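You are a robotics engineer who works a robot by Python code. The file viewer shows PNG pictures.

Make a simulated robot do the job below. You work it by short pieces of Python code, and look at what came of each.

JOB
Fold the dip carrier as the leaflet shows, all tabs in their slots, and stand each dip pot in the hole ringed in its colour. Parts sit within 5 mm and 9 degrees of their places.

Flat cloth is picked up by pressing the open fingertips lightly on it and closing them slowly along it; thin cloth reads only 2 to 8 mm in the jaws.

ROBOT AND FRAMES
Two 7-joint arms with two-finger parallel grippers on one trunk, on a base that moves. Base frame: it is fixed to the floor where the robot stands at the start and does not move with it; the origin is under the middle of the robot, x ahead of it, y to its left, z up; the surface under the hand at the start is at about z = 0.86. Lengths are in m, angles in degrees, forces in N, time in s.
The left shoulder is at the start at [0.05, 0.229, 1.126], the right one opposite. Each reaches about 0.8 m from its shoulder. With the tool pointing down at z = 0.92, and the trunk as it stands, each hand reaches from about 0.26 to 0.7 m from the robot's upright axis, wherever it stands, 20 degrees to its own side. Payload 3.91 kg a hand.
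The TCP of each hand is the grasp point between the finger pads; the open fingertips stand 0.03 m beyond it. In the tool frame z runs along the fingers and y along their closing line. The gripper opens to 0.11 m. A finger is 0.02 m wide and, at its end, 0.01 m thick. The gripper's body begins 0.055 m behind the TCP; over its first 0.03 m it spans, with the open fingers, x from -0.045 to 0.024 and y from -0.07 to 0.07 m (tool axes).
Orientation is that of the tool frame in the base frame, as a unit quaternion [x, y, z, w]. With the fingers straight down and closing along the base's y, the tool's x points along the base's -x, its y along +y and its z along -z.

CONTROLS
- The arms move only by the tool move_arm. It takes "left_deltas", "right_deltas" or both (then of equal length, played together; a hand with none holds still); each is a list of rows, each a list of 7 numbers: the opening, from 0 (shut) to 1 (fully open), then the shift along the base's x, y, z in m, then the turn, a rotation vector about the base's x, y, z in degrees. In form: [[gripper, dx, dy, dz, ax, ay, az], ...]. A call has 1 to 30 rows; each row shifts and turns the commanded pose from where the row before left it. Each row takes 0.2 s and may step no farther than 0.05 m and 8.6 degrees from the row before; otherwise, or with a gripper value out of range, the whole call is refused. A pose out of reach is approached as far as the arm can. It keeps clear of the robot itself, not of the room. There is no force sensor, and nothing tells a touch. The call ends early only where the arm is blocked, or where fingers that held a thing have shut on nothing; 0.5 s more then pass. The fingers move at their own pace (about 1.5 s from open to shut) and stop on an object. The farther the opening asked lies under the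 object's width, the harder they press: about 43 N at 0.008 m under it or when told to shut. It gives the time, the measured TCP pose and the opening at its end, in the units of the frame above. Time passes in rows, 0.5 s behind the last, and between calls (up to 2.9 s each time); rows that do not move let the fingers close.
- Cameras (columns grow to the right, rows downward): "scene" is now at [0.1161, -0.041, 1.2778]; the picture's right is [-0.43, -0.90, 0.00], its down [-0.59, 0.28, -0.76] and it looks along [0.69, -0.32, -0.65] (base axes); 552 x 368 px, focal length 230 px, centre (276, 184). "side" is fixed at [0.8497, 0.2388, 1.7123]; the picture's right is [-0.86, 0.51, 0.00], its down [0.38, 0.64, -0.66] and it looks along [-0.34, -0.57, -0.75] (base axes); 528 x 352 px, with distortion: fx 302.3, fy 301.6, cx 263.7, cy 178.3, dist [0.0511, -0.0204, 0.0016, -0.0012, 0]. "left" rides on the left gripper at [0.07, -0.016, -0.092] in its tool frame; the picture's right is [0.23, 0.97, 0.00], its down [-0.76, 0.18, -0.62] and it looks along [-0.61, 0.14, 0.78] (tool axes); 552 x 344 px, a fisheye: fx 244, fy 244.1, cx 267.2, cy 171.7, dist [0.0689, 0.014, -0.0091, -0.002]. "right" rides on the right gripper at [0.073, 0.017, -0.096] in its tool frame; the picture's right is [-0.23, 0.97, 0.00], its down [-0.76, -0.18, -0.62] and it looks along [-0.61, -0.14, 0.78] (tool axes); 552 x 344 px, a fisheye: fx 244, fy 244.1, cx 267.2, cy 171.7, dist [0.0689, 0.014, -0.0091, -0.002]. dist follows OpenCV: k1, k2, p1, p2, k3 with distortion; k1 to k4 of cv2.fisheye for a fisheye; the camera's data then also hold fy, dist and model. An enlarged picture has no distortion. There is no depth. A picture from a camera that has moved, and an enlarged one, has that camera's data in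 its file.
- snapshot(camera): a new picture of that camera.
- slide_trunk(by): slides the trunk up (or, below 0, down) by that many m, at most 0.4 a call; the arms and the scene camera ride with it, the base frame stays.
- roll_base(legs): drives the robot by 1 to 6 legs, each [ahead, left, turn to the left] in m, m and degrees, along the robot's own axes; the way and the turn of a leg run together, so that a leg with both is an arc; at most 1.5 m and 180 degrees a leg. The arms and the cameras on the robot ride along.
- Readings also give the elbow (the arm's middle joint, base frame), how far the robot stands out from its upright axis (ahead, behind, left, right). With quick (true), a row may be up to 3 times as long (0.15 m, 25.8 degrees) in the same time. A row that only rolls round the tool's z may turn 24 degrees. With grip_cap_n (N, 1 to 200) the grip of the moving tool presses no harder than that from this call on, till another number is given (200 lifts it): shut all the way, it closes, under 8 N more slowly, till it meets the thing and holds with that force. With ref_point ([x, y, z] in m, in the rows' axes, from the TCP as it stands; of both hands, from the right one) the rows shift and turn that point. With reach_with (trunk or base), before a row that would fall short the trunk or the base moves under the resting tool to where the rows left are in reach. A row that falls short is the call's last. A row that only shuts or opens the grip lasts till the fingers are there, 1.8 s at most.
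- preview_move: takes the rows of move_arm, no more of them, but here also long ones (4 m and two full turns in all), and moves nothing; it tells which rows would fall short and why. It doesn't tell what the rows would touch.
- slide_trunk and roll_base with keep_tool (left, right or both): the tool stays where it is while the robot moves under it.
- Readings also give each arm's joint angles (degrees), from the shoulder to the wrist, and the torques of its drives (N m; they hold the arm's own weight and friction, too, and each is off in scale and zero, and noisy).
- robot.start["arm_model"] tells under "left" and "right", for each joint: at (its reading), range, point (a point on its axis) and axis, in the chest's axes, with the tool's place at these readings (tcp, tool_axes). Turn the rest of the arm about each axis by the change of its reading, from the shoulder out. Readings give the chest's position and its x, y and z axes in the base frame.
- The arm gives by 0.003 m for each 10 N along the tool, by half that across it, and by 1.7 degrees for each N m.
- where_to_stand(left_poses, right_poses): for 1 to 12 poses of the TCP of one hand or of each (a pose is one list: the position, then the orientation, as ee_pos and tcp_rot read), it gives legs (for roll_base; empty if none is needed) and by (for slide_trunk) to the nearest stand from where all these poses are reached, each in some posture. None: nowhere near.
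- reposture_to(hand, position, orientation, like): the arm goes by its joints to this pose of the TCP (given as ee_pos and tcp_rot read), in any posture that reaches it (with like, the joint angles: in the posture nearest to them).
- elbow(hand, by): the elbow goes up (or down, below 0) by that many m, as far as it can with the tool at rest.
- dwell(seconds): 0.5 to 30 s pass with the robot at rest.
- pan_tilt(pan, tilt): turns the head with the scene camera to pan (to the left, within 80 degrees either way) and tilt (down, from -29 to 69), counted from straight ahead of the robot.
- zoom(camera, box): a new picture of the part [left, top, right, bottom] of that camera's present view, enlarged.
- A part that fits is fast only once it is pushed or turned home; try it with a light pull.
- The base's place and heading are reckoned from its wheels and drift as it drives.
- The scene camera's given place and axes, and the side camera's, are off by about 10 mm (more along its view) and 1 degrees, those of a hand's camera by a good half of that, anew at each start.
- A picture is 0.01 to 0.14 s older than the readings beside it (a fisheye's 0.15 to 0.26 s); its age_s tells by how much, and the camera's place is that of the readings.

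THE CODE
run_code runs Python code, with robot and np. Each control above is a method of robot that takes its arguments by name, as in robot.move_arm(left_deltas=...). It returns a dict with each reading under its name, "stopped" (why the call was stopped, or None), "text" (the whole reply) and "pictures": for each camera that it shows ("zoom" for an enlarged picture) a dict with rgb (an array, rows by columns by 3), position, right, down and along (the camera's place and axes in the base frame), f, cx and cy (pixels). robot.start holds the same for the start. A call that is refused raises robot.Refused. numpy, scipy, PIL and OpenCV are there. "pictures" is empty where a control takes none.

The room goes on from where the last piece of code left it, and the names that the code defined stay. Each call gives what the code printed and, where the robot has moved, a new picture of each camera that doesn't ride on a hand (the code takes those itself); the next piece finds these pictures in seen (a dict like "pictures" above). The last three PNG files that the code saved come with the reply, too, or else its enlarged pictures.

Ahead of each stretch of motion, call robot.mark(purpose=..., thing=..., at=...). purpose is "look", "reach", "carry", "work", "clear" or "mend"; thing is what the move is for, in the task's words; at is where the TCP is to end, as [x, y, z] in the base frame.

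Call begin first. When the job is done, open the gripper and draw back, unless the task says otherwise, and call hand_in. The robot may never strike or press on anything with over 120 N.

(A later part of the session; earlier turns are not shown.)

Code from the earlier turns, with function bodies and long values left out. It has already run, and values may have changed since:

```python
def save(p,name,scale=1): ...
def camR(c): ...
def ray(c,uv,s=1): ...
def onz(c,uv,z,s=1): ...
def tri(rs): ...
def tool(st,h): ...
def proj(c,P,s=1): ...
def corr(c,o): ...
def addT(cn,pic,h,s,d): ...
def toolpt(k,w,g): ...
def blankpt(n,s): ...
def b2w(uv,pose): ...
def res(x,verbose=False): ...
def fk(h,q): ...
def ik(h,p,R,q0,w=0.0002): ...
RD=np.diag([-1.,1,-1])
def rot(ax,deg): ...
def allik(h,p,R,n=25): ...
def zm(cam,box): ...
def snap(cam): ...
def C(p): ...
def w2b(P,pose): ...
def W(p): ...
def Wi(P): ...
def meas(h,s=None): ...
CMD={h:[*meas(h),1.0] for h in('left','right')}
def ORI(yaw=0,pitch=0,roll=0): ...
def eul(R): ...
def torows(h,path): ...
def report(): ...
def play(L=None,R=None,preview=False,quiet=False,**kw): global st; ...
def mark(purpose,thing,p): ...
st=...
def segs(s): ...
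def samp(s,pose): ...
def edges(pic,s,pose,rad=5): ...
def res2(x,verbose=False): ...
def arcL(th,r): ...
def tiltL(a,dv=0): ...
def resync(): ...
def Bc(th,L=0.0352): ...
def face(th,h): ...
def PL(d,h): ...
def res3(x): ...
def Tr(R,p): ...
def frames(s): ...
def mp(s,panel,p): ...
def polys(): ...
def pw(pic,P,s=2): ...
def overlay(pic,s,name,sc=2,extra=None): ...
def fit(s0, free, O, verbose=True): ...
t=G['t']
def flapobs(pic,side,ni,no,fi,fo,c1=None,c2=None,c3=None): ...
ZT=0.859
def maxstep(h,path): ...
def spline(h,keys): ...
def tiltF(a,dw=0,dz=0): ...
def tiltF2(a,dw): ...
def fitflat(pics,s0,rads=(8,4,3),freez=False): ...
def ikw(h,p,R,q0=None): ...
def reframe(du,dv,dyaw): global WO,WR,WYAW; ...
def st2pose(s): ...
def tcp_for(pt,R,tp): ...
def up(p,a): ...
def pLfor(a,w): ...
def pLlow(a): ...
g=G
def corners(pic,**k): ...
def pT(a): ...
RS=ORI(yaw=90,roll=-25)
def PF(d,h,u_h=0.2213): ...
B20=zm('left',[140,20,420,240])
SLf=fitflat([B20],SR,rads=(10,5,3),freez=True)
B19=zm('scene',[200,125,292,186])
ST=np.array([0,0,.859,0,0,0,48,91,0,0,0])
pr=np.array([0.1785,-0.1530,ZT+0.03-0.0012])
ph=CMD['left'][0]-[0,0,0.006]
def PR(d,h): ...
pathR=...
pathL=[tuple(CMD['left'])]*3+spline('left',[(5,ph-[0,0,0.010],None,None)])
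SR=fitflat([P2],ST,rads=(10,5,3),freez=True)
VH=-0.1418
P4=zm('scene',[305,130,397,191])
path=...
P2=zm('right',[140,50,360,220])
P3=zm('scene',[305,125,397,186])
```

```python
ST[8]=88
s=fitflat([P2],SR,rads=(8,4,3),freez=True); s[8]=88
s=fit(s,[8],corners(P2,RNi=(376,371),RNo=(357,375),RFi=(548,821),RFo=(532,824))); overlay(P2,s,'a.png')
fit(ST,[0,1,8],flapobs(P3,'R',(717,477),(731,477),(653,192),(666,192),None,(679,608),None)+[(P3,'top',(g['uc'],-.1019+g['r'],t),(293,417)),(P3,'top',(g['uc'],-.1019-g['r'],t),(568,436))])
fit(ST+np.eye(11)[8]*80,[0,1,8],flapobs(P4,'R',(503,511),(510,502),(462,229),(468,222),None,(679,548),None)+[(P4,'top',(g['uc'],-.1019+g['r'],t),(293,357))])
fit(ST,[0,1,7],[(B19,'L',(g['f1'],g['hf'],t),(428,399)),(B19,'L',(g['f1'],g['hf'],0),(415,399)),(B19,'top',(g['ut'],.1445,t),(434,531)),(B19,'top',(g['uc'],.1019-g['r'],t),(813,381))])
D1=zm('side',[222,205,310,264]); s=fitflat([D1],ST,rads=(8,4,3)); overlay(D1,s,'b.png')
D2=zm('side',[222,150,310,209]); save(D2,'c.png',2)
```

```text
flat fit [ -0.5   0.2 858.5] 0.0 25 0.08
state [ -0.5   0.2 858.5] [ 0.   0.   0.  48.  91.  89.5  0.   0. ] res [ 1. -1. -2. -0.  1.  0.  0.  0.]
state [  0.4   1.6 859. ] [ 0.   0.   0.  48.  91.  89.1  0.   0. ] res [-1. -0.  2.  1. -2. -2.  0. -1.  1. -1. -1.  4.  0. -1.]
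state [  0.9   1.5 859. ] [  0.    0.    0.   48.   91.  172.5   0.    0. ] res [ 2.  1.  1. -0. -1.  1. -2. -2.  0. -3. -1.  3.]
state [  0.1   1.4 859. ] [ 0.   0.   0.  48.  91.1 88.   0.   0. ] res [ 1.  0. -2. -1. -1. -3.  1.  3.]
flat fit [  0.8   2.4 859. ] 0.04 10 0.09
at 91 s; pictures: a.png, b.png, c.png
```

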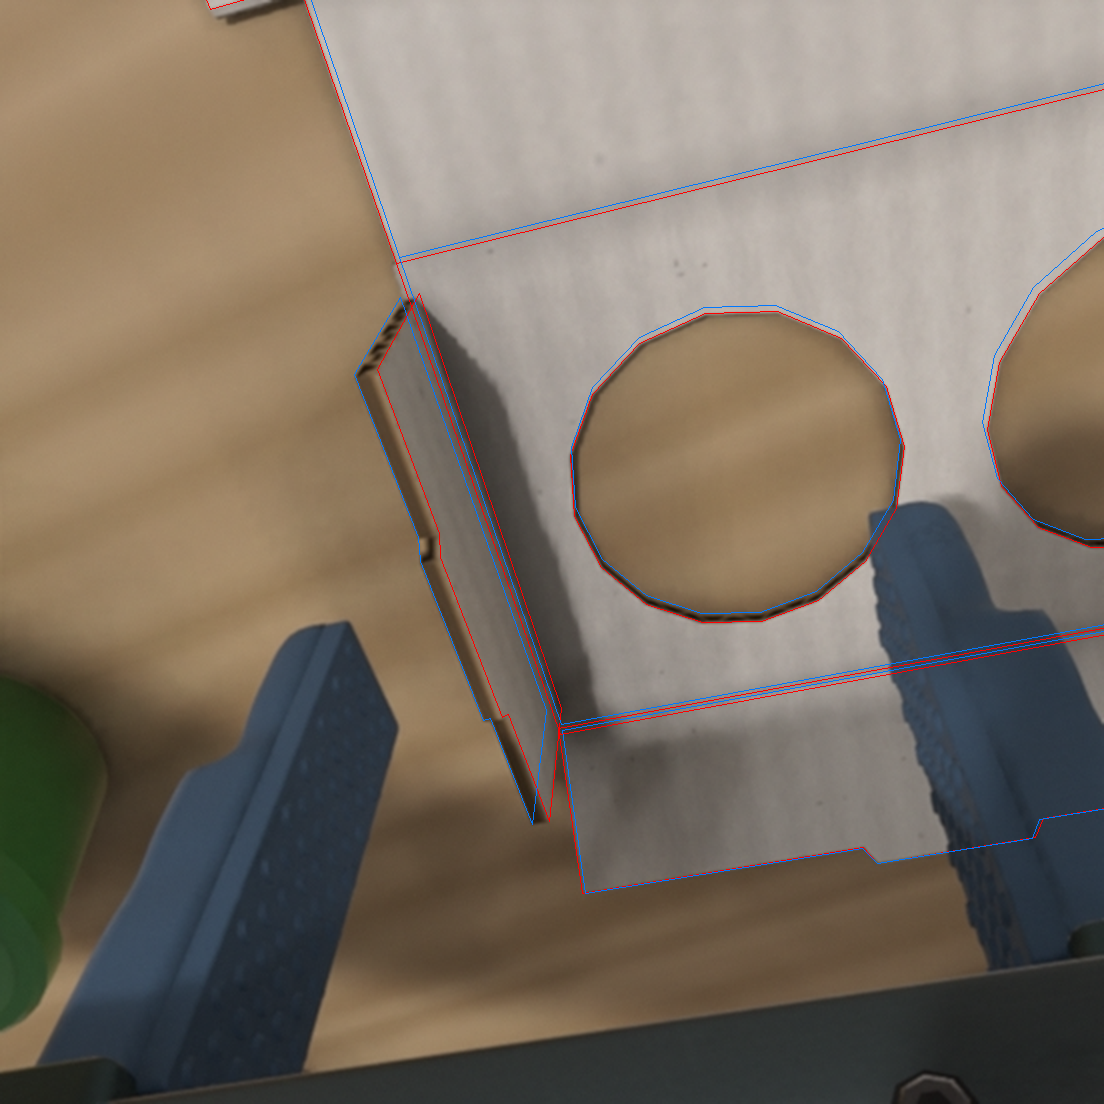

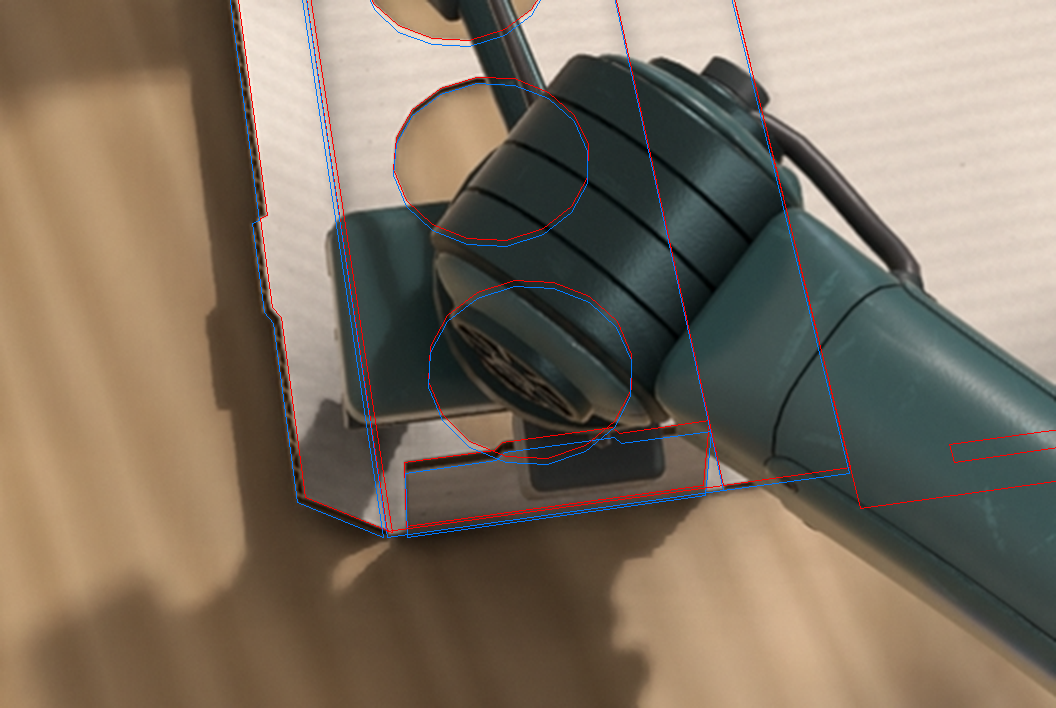

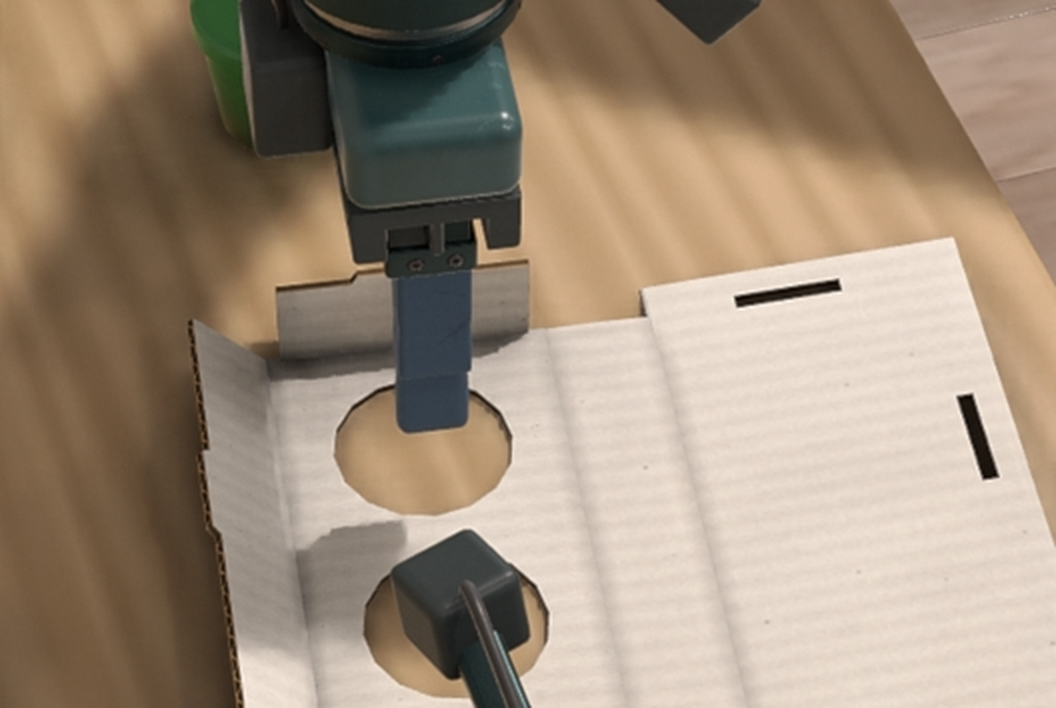

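```python
ST=np.array([0,0.001,.859,0,0,0,48,91,89.3,0,0])
wS=0.07; gS=wS/0.11
def PC(u,h,v=0.070): return tcp_for([u,v,ZT+h],RS,[-0.01,-wS/2,0.03])   # low corner of the far pad
RH=ORI(pitch=-40)
def PH(u,h,R_,v=-0.04): return tcp_for([u,v,ZT+h],R_,[0.01,0,0.03])       # near bottom edge of the right fingertips
print(ikw('right',PH(0.111,0,RH),RH),ikw('right',PH(0.018,0,ORI(pitch=-30)),ORI(pitch=-30)),ikw('left',PC(0.056,0.068),RS),ikw('left',PC(0.03,0.04),RS))
pathR=spline('right',[(8,PH(0.111,0.014,RH),RH,1.0),(4,PH(0.111,-0.008,RH),None,None)])
pathL=spline('left',[(4,PC(0.215,0.036),RS,gS),(3,PC(0.249,0.036),None,None),(4,PC(0.251,0.0062),None,None)])
mark('reach','back wall and front wall of the dip carrier',pathL[-1][0])
play(L=pathL,R=pathR,preview=True)
play(L=pathL,R=pathR)
B20=zm('left',[140,20,420,240]); SLf=fitflat([B20],ST,rads=(10,5,3),freez=True); overlay(B20,SLf,'a.png')
P2=zm('right',[120,40,440,240]); overlay(P2,ST,'b.png')
```

```text
(array([  83.,   30., -103.,  127., -144.,   91.,  -75.]), np.float64(0.0), np.float64(0.0)) (array([  83.,   27., -101.,  138., -132.,   98.,  -65.]), np.float64(0.0), np.float64(0.0)) (array([ 86.,  40., -85., 123., -86.,  70., -11.]), np.float64(0.0), np.float64(0.0)) (array([ 81.,  41., -86., 128., -93.,  68.,  -7.]), np.float64(0.0), np.float64(0.0))
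every row is in reach
left pos [216.5  74.3 896. ] err [ 0.5  0.7 -0.6] ypr [ 89.9   0.  -24.9] w 0.0706 q [80.7, 21.7, -85.5, 72.1, -80.6, 70.6, -46.9] tau [16.01, -0.27, 6.75, -0.53, 0.43, -0.1, 0.12]
right pos [ 98.9 -40.  891.7] err [-0.4  0.  11.3] ypr [  0.1 -41.4   1.3] w 0.1096 q [89.9, 28.6, -110.2, 127.9, -142.9, 86.6, -68.0] tau [2.1, -1.22, -0.81, 0.25, 2.18, -1.16, -0.22]
t 94.6 chest [0.0796, -0.0999, 1.1256] stopped None
Traceback (most recent call last):
  File "code51", line 12, in <module>
    B20=zm('left',[140,20,420,240]); SLf=fitflat([B20],ST,rads=(10,5,3),freez=True); overlay(B20,SLf,'a.png')
                                         ~~~~~~~^^^^^^^^^^^^^^^^^^^^^^^^^^^^^^^^^^^
  File "code37", line 9, in fitflat
    so=least_squares(f,np.zeros(len(fr)),loss='cauchy',f_scale=rad/4); s[fr]+=so.x*sc[fr]
  File "code37", line 8, in f
    return np.concatenate([((proj(C(p_),P[E[:,0].astype(int)])-E[:,1:3])*E[:,3:5]).sum(1) for p_,E in zip(pics,ED_) if len(E)])
           ~~~~~~~~~~~~~~^^^^^^^^^^^^^^^^^^^^^^^^^^^^^^^^^^^^^^^^^^^^^^^^^^^^^^^^^^^^^^^^^^^^^^^^^^^^^^^^^^^^^^^^^^^^^^^^^^^^^^
ValueError: need at least one array to concatenate
at 95 s; pictures: scene, side, 186_zoom.png
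```

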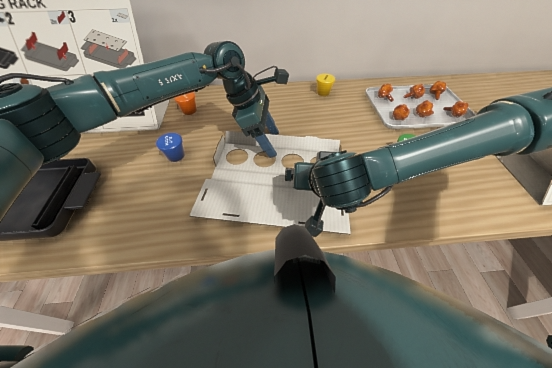

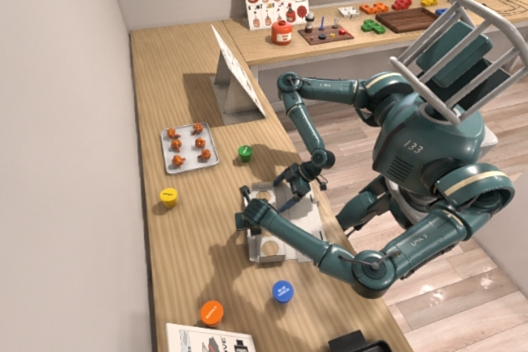

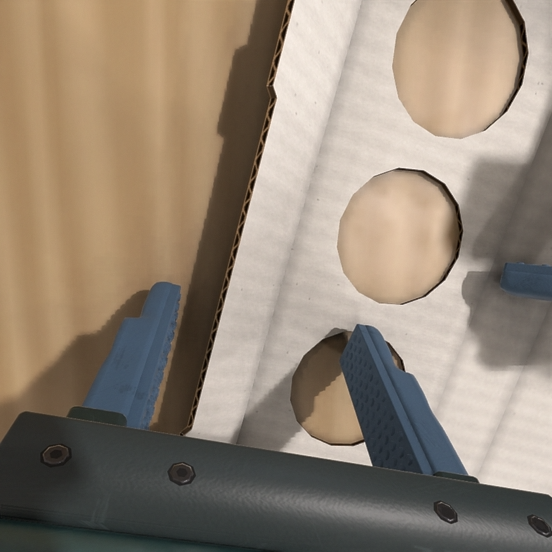

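```python
P1=zm('scene',[180,120,360,240]); save(P1,'a.png',2)
c_=C(B20); h2=Wi(onz(c_,(399,236),0.862)); h3=Wi(onz(c_,(459,62),0.862)); print(h2,h3)
yaw=np.degrees(np.arctan2(-(h2-h3)[0],(h2-h3)[1])); o=h2-rot('z',yaw)@np.array([0.1772,0.034,0]); s0=ST.copy(); s0[[0,1,3]]=[o[0],o[1],yaw]
SLf=fitflat([B20],s0,rads=(12,6,3),freez=True); overlay(B20,SLf,'b.png')
P2=zm('right',[60,40,440,240]); overlay(P2,SLf,'c.png'); overlay(P1,SLf,'a.png')
```

```text
[0.1676 0.0151 0.862 ] [ 0.1634 -0.051   0.862 ]
flat fit [-12.2  -8.2 859.1] -3.1 27 0.06
at 95 s; pictures: b.png, c.png, a.png
```

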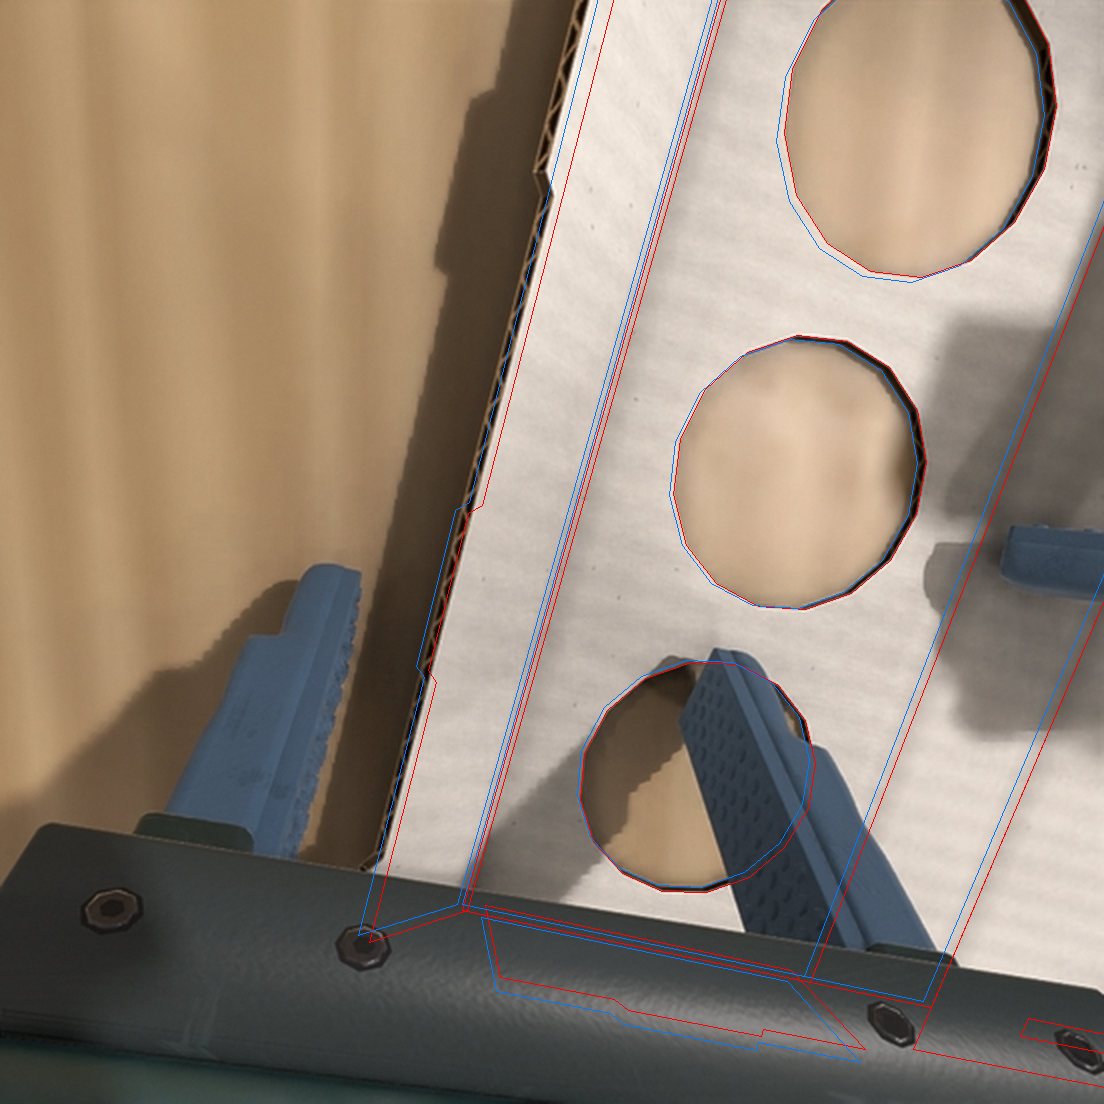

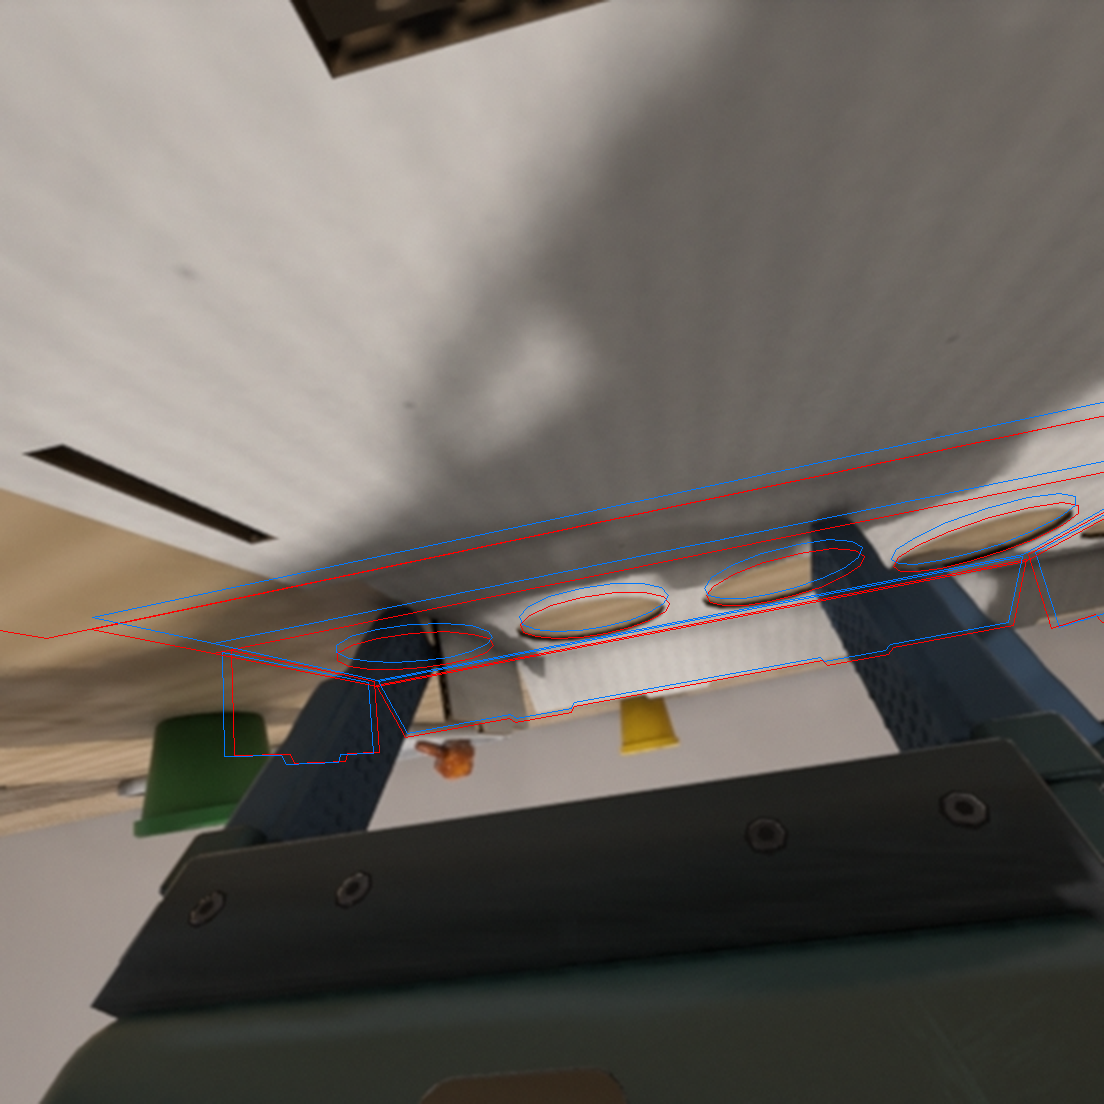

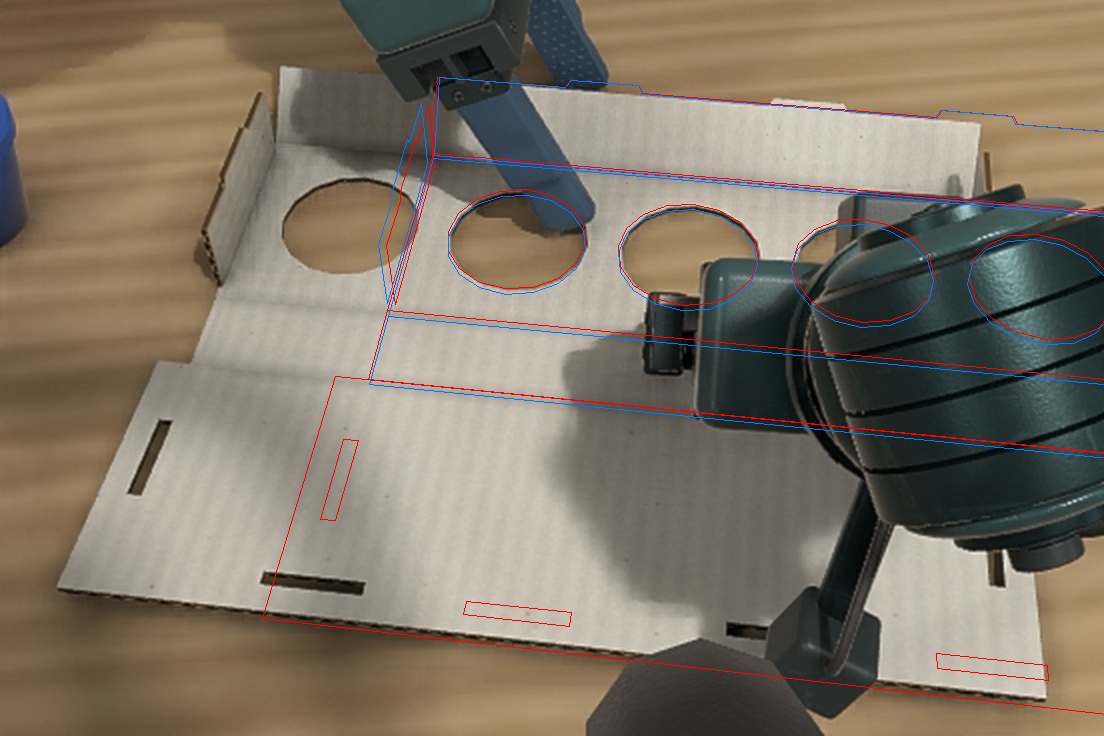

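```python
s0=SLf.copy(); s0[:3]+=rot('z',s0[3])@np.array([0,0.068,0])
SLf=fitflat([B20],s0,rads=(6,3),freez=True); s1=fitflat([P1],s0*np.array([1,1,0]+[1]*8)+np.eye(11)[2]*.859,rads=(3,2.5))
reframe(SLf[0],SLf[1],SLf[3]); ST=np.array([0,0,.859,0,0,0,48,91,89.3,0,0])
R30=ORI(pitch=-30)
print(CMD['right'][0],CMD['left'][0])
print(ikw('right',PH(0.111,0,RH),RH),ikw('right',PH(0.018,0,R30),R30),ikw('left',PC(0.056,0.068),RS),ikw('left',PC(0.03,0.04),RS),ikw('right',[0.02,-0.1,.93],RD))
play(R=[(PH(0.111,0,RH),RH,1),(PH(0.111,0,RH),RH,1),(PH(0.018,0,R30),R30,1),(PH(0.018,0,R30),R30,1),(PH(-0.025,0.02,R30,-0.07),R30,1),(PH(-0.03,0.08,RD,-0.1),RD,1)],
     L=[(PC(0.25,0.006),RS,gS),(PC(0.12,0.095),RS,gS),(PC(0.2,0.05),RS,gS),(PC(0.056,0.068),RS,gS)],preview=True)
overlay(P1,ST,'a.png')
```

```text
flat fit [ -8.5  59.7 859.1] -3.11 27 0.06
flat fit [ -9.5  58.6 859. ] -3.14 54 0.14
[ 0.1131 -0.0937  0.8804] [0.2234 0.0261 0.8966]
(array([  88.,   16., -107.,  120., -137.,   93.,  -64.]), np.float64(0.0), np.float64(0.0)) (array([  86.,   12., -102.,  129., -126.,  100.,  -55.]), np.float64(0.0), np.float64(0.0)) (array([ 84.,  51., -83., 126., -81.,  71., -24.]), np.float64(0.0), np.float64(0.0)) (array([ 81.,  54., -85., 131., -87.,  68., -21.]), np.float64(0.0), np.float64(0.0)) (array([ 90.,  32., -91., 125., -91.,  89., -80.]), np.float64(0.0), np.float64(0.0))
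every row is in reach
at 95 s; pictures: scene, side, a.png
```

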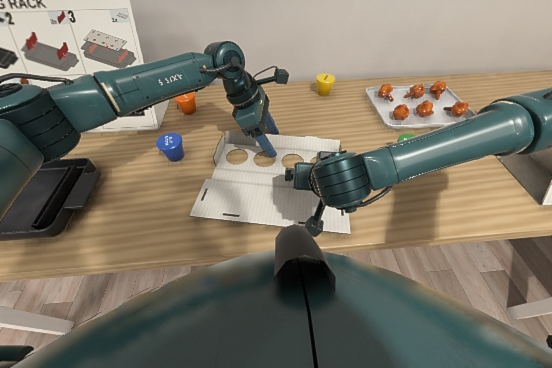

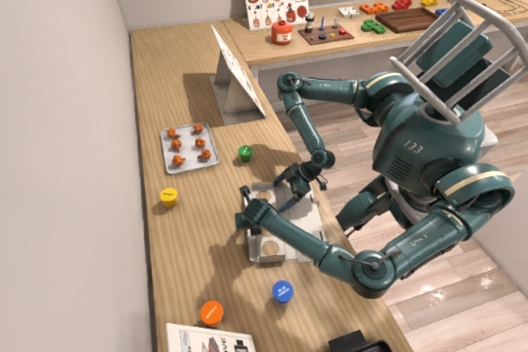

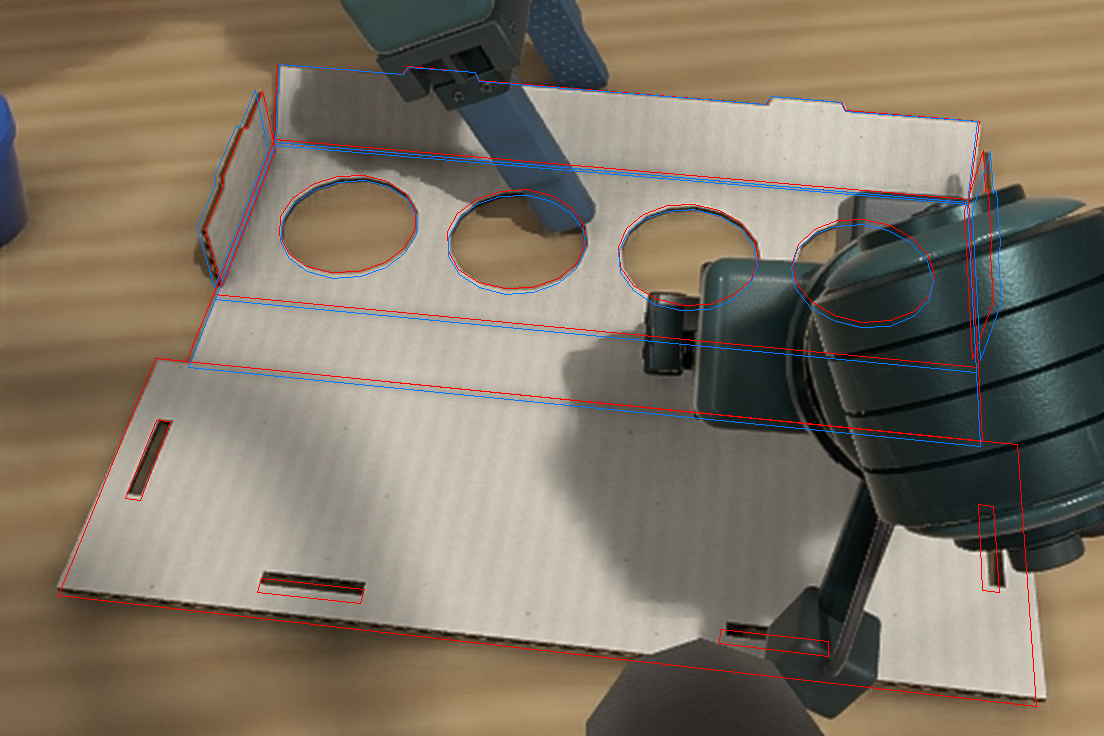

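```python
def boxpts(lo,hi,d=0.003):
    ax=[np.linspace(a,b,max(2,int(np.ceil((b-a)/d))+1)) for a,b in zip(lo,hi)]
    P=np.stack(np.meshgrid(*ax),-1).reshape(-1,3); return P[(np.isclose(P,lo)|np.isclose(P,hi)).any(1)]
_F=np.r_[boxpts([-.01,0,.01],[.01,.01,.03],.002),boxpts([-.011,0,-.055],[.011,.016,.01])]
_B=np.r_[boxpts([-.03,-.07,-.12],[.03,.07,-.055],.006),boxpts([-.047,-.022,-.115],[-.03,.022,-.06],.006)]
def handpts(h,p,R,gr):
    w=gr*0.11; cy=-.019 if h=='left' else .02
    parts={'f+':_F+[0,w/2,0],'f-':(_F+[0,w/2,0])*[1,-1,1],'body':_B,'cam':boxpts([.06,cy-.022,-.13],[.105,cy+.022,-.085],.008)}
    return {k:P@R.T+p for k,P in parts.items()}
def sdbox(P,lo,hi):
    c=(np.array(lo)+hi)/2; q=abs(P-c)-(np.array(hi)-c); return np.linalg.norm(np.maximum(q,0),axis=1)+np.minimum(q.max(1),0)
def sdcar(P,s):
    Fr=frames(s); out={}
    for k,T in Fr.items():
        Q=(P-T[:3,3])@T[:3,:3]
        if k=='base': d=sdbox(Q,[g['u0'],-g['hb'],0],[g['ub'],g['hb'],t])
        elif k=='back': d=sdbox(Q,[g['ub'],-g['hw'],0],[g['ut'],g['hw'],t])
        elif k=='front':
            Q[:,1]=abs(Q[:,1]); d=np.minimum(sdbox(Q,[g['uf'],-g['hw'],0],[g['ue'],g['hw'],t]),sdbox(Q,[g['uf'],.06,0],[g['utab'],.09,t]))
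        elif k=='top':
            d=sdbox(Q,[g['ut'],-g['hw'],0],[g['uf'],g['hw'],t])
            for c in(.034,.1019): d=np.maximum(d,g['r']-np.hypot(Q[:,0]-g['uc'],abs(Q[:,1])-c))
        else:
            Q[:,1]*=1 if k=='L' else -1; d=np.minimum(sdbox(Q,[g['f1'],g['hv'],0],[g['f2'],g['hf'],t]),sdbox(Q,[g['uc']-.015,g['hv'],0],[g['uc']+.015,g['htab'],t]))
        out[k]=d.min()
    return out
def clear(h,path,s,lim=0.006):
    for i,(p,R,gr) in enumerate(path):
        si=s[i] if isinstance(s,list) else s
        hits=[(k,n,round(d*1000,1)) for k,P in handpts(h,np.array(p),R,gr).items() for n,d in sdcar(P,si).items() if d<lim]
        if hits: print(h,i+1,[(a,b,float(c)) for a,b,c in hits])
from scipy.spatial import cKDTree
def handgap(l,r):
    A=np.concatenate(list(handpts('left',*l).values())); B=np.concatenate(list(handpts('right',*r).values())); return cKDTree(A).query(B)[0].min()
pathR=spline('right',[(3,PH(0.115,0.011,RH,-0.092),RH,None),(4,PH(0.111,0.011,RH,-0.042),None,None),(3,PH(0.111,-0.008,RH),None,None)])
pathL=spline('left',[(4,PC(0.256,0.010,0.05),RS,None),(4,PC(0.251,0.0065),None,None)])
clear('right',pathR,ST); clear('left',pathL,ST)
mark('mend','back wall and front wall of the dip carrier',pathL[-1][0])
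play(L=pathL,R=pathR)
B20=zm('left',[140,20,420,240]); SLf=fitflat([B20],ST,rads=(10,5,3),freez=True); overlay(B20,SLf,'a.png')
def SS(a1,a2,af,base=None):
    s=(ST if base is None else base).copy(); s[4:7]=a1,a2,af; return s
ov=0.021; stroke=[];sts=[]
for a2,af in ((0,52),(1,68),(8,72),(18,72),(30,60),(43,60),(56,60),(69,60),(81,60),(90,60),(94,60)):
    s=SS(0,a2,af)
    P=mp(s,'front',(g['utab'],.07,0))[0]-[0,0,ov] if a2+af<=90 else mp(s,'front',(g['utab']-ov,.07,0))[0]
    stroke.append((PC(P[0],max(P[2]-ZT,.0065)),RS,gS)); sts.append(s)
clear('left',stroke,sts); clear('right',[(PH(0.111,0.003,RH),RH,1)]*3,sts[-3:]); print([round(handgap(l,CMD['right']),3) for l in stroke])
```

```text
right 1 [('f+', 'back', -1.5), ('f+', 'top', 3.6), ('f-', 'back', 3.7), ('f-', 'top', 3.7), ('f-', 'R', 1.7)]
right 2 [('f+', 'back', 3.1), ('f-', 'back', 4.8), ('f-', 'R', 4.2)]
right 8 [('f+', 'back', 3.1), ('f-', 'back', 3.1)]
right 9 [('f+', 'base', 4.9), ('f+', 'back', -1.5), ('f-', 'base', 4.9), ('f-', 'back', -1.5)]
right 10 [('f+', 'base', 1.7), ('f+', 'back', -1.5), ('f-', 'base', 1.7), ('f-', 'back', -1.5)]
left 6 [('f+', 'top', 5.2)]
left 7 [('f+', 'top', 4.0), ('f-', 'front', 5.6)]
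left 8 [('f+', 'top', 3.5), ('f-', 'front', 5.0)]
left pos [216.3  73.5 896.8] err [ 0.3 -0.1 -0.1] ypr [ 90.2  -0.3 -24.9] w 0.0706 q [80.0, 28.0, -84.4, 74.4, -78.8, 72.8, -53.6] tau [15.26, -0.65, 6.63, -0.39, 0.42, -0.11, 0.16]
right pos [ 98.6 -40.4 891.6] err [-0.8 -0.4 11.2] ypr [ -0.2 -41.1  -0.1] w 0.1099 q [89.1, 15.4, -107.8, 120.7, -137.3, 93.4, -62.6] tau [1.57, -2.83, -0.24, -0.06, 1.83, -2.56, 0.22]
t 97.0 chest [0.0794, -0.1004, 1.1252] stopped None
flat fit [ -2.   -0.4 858.5] -0.21 24 0.04
left 1 [('f+', 'top', 4.4), ('f-', 'front', 0.1)]
left 2 [('f-', 'front', 0.1)]
left 3 [('f-', 'front', 0.1)]
left 4 [('f-', 'front', 0.0)]
left 5 [('f-', 'front', -0.0)]
left 6 [('f-', 'front', 0.0)]
left 7 [('f-', 'front', -0.0)]
left 8 [('f-', 'front', -0.0)]
left 9 [('f-', 'front', -0.0)]
left 10 [('f-', 'front', 0.0)]
left 11 [('f-', 'front', 0.0)]
right 1 [('f+', 'back', 0.0), ('f-', 'back', 0.0)]
right 2 [('f+', 'back', 0.0), ('f+', 'top', 5.3), ('f-', 'back', 0.0), ('f-', 'top', 5.3), ('body', 'front', 5.6)]
right 3 [('f+', 'back', 0.0), ('f+', 'top', 4.3), ('f-', 'back', 0.0), ('f-', 'top', 4.3), ('body', 'front', 2.5)]
[np.float64(0.048), np.float64(0.043), np.float64(0.042), np.float64(0.044), np.float64(0.048), np.float64(0.036), np.float64(0.028), np.float64(0.023), np.float64(0.022), np.float64(0.022), np.float64(0.022)]
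at 97 s; pictures: scene, side, a.png
```

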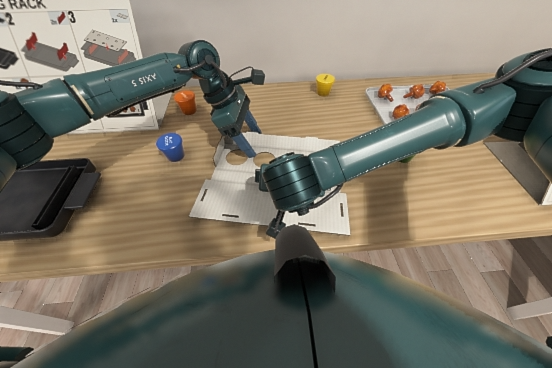

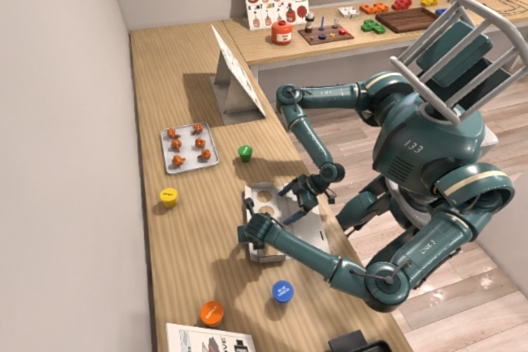

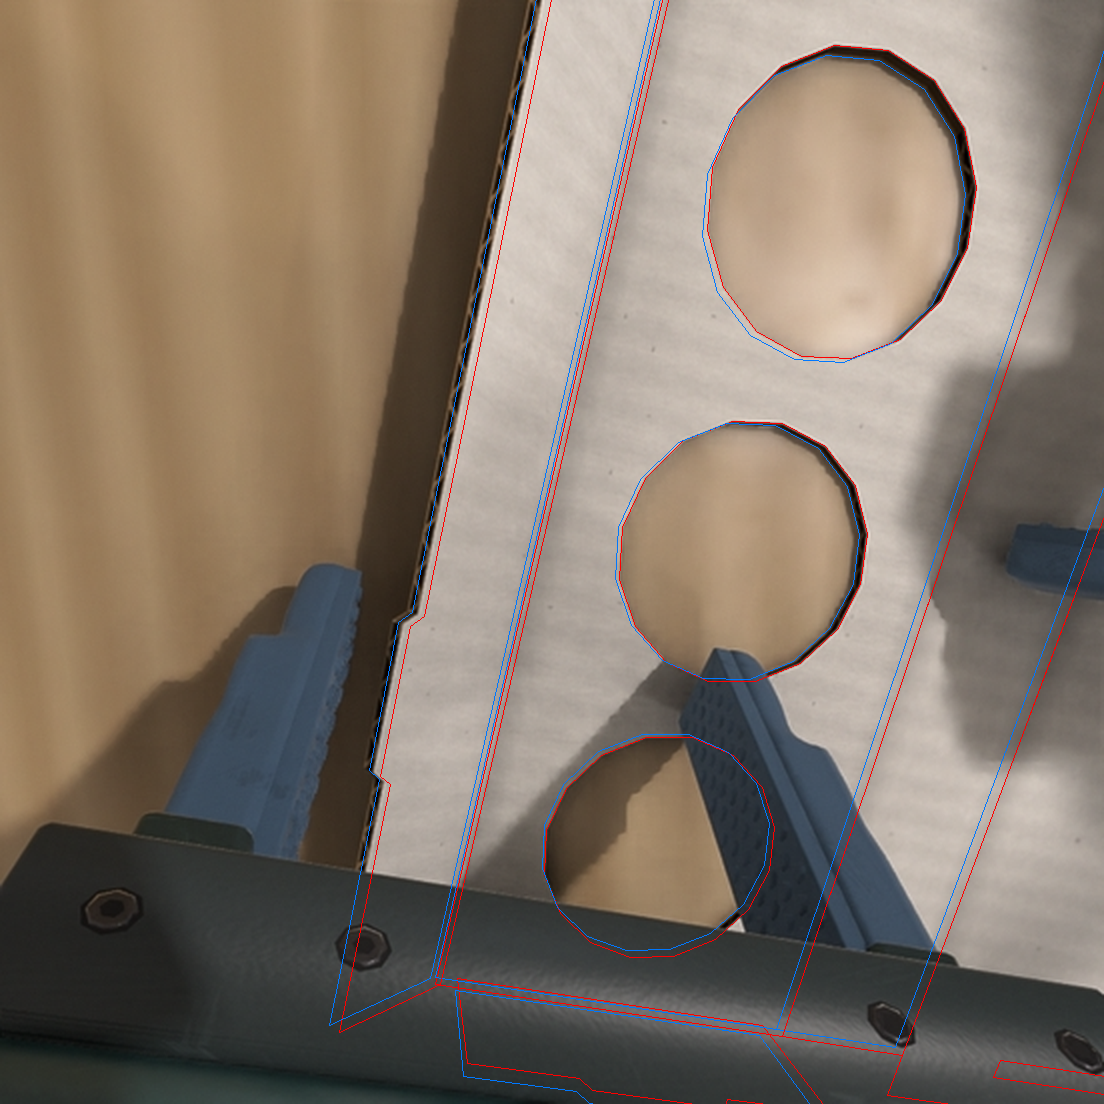

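```python
stroke2=[(p+[-0.0017,0,0],R_,g_) for p,R_,g_ in stroke]; stroke2[-1]=(0.5*(stroke2[-1][0]+stroke2[-2][0]),RS,gS)
mark('work','top panel of the dip carrier',stroke2[-1][0])
play(L=stroke2)
ST[0]=-0.0015
s=SS(2,90,58)
B20=zm('left',[140,20,420,240]); overlay(B20,s,'a.png'); D1=zm('side',[210,180,330,280]); overlay(D1,s,'b.png'); P2=zm('right',[60,40,500,260]); overlay(P2,s,'c.png')
```

```text
left pos [ 82.2  73.  990.6] err [ 0.8 -0.6  2.6] ypr [ 90.2  -0.9 -25.1] w 0.0705 q [88.3, 45.6, -81.2, 112.5, -76.3, 75.3, -30.3] tau [9.84, -0.04, 5.26, -0.3, 0.74, 0.31, 0.19]
right pos [ 98.6 -40.1 891.6] err [-0.8 -0.1 11.2] ypr [  0.2 -41.2   0.2] w 0.1099 q [89.1, 15.4, -107.8, 120.8, -137.3, 93.4, -62.6] tau [1.38, -2.53, 0.06, -0.36, 1.87, -2.46, 0.14]
t 99.5 chest [0.0795, -0.1004, 1.1247] stopped None
at 100 s; pictures: scene, side, a.png, b.png, c.png
```

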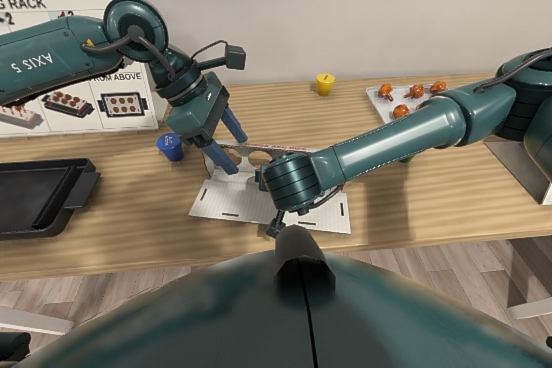

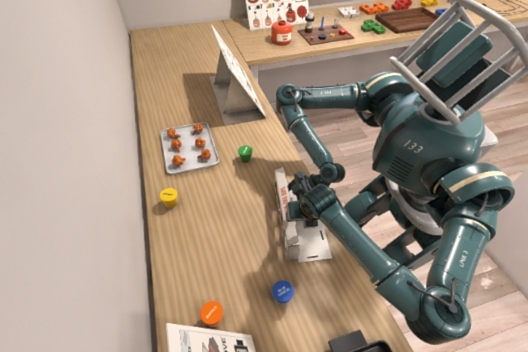

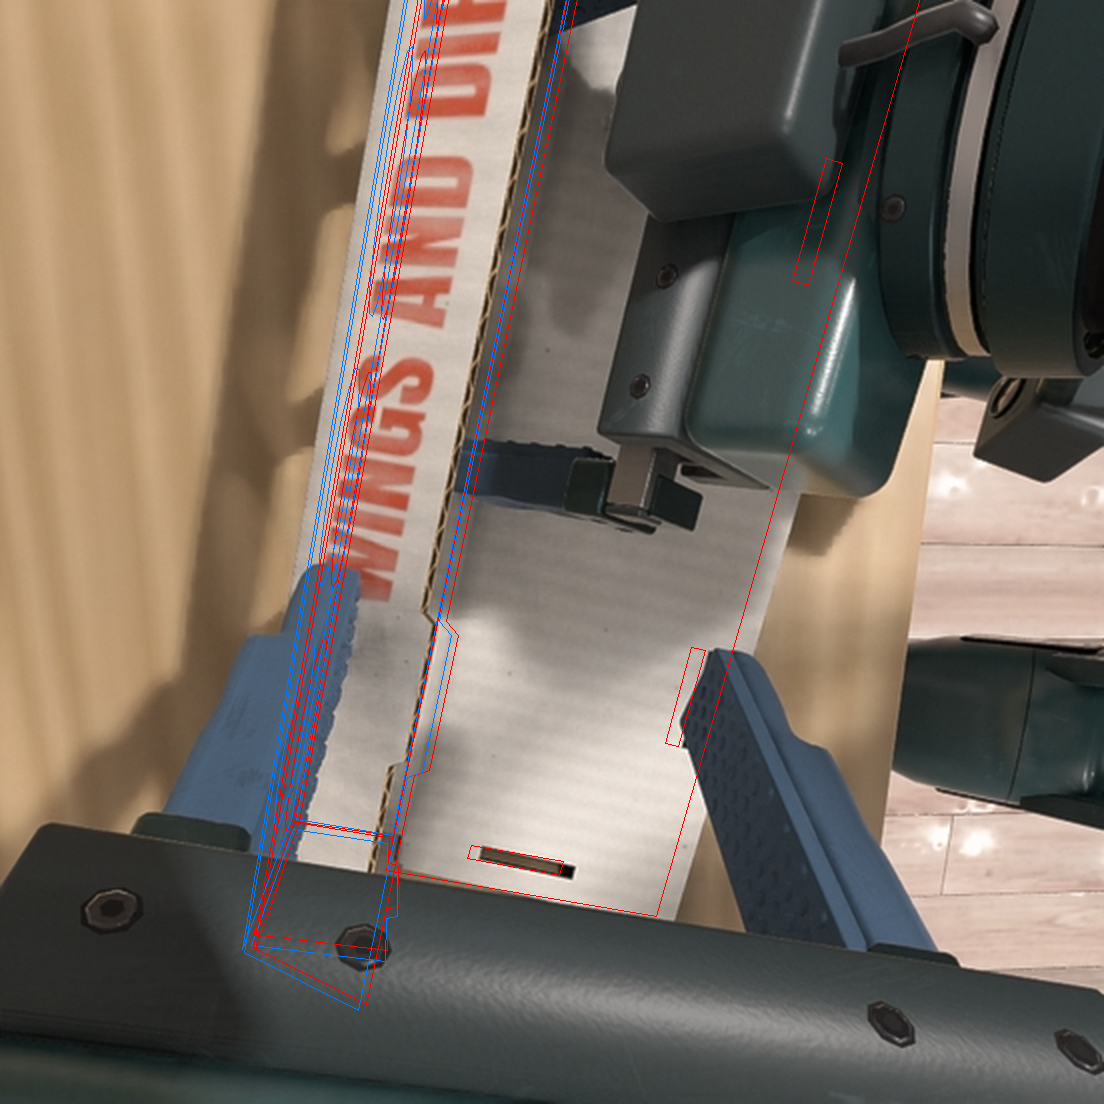

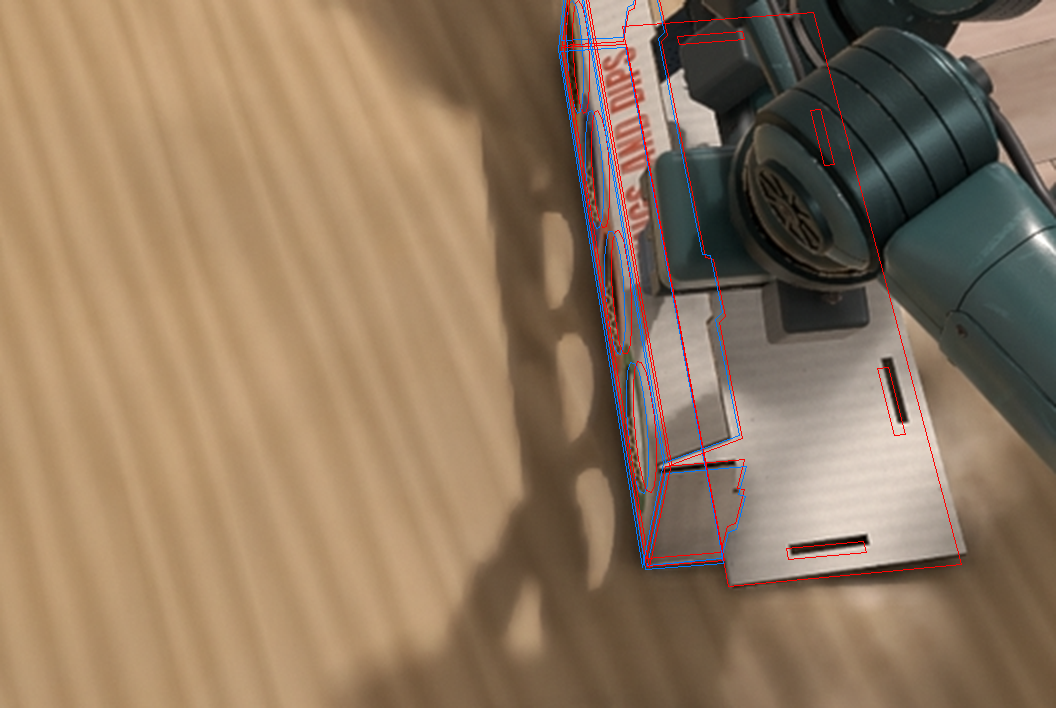

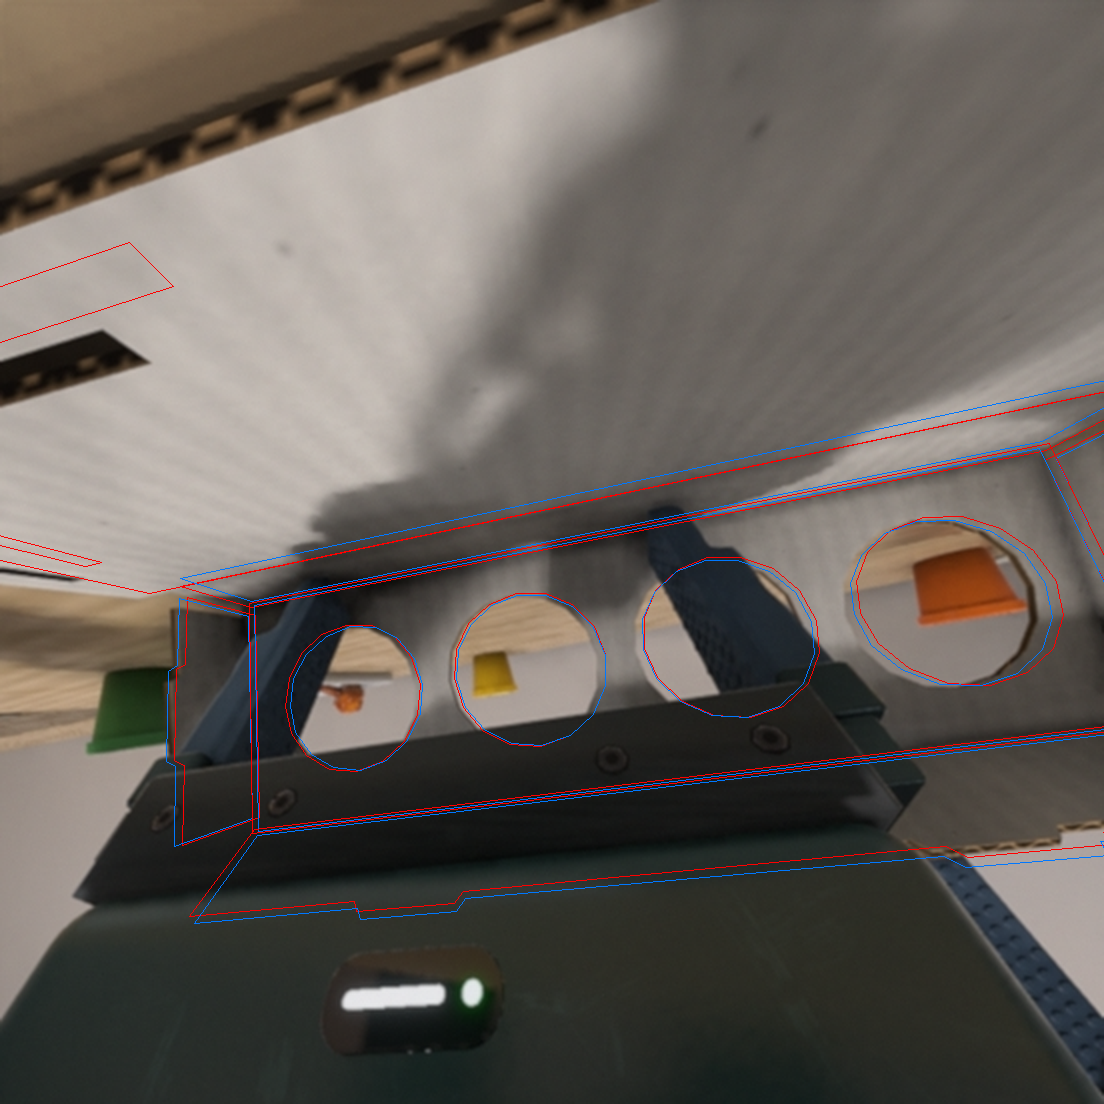

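```python
back=[]
for a2,af in ((84,56),(68,51),(52,47)):
    P=mp(SS(1,a2,af),'front',(g['utab']-ov,.07,0))[0]; back.append((PC(P[0],P[2]-ZT),RS,gS))
back+=[(PC(0.199,0.074),RS,gS),(PC(0.207,0.060),RS,gS),(PC(0.207,0.049),RS,gS),(PC(0.206,0.046),RS,gS)]
pathR=[tuple(CMD['right'])]*5+spline('right',[(3,PH(0.106,0.016,RH),ORI(pitch=-38),None),(5,PH(0.018,0.016,R30),R30,None),(3,PH(0.0165,-0.008,R30),None,None)])
mark('reach','top panel and base of the dip carrier',back[-1][0])
play(L=back,R=pathR)
s=SS(3,44,45)
B20=zm('left',[140,20,420,240]); overlay(B20,s,'a.png'); D1=zm('side',[210,180,330,280]); overlay(D1,s,'b.png'); P1=zm('scene',[180,120,360,240]); overlay(P1,s,'c.png')
```

```text
left pos [170.9  73.7 935.9] err [-0.1  0.1 -0.5] ypr [ 90.1  -0.3 -24.9] w 0.0703 q [84.1, 35.1, -84.7, 89.5, -77.7, 73.4, -44.6] tau [14.13, -0.38, 7.07, -0.63, 0.38, -0.15, 0.14]
right pos [ 11.1 -41.4 891.6] err [ 0.9 -1.4  9.6] ypr [  0.2 -31.2   0.1] w 0.1099 q [87.1, 11.2, -103.2, 129.9, -126.1, 100.0, -54.0] tau [0.85, -2.23, -1.32, -0.76, 1.59, -2.89, 0.19]
t 103.2 chest [0.0812, -0.1021, 1.125] stopped None
at 103 s; pictures: scene, side, a.png, b.png, c.png
```

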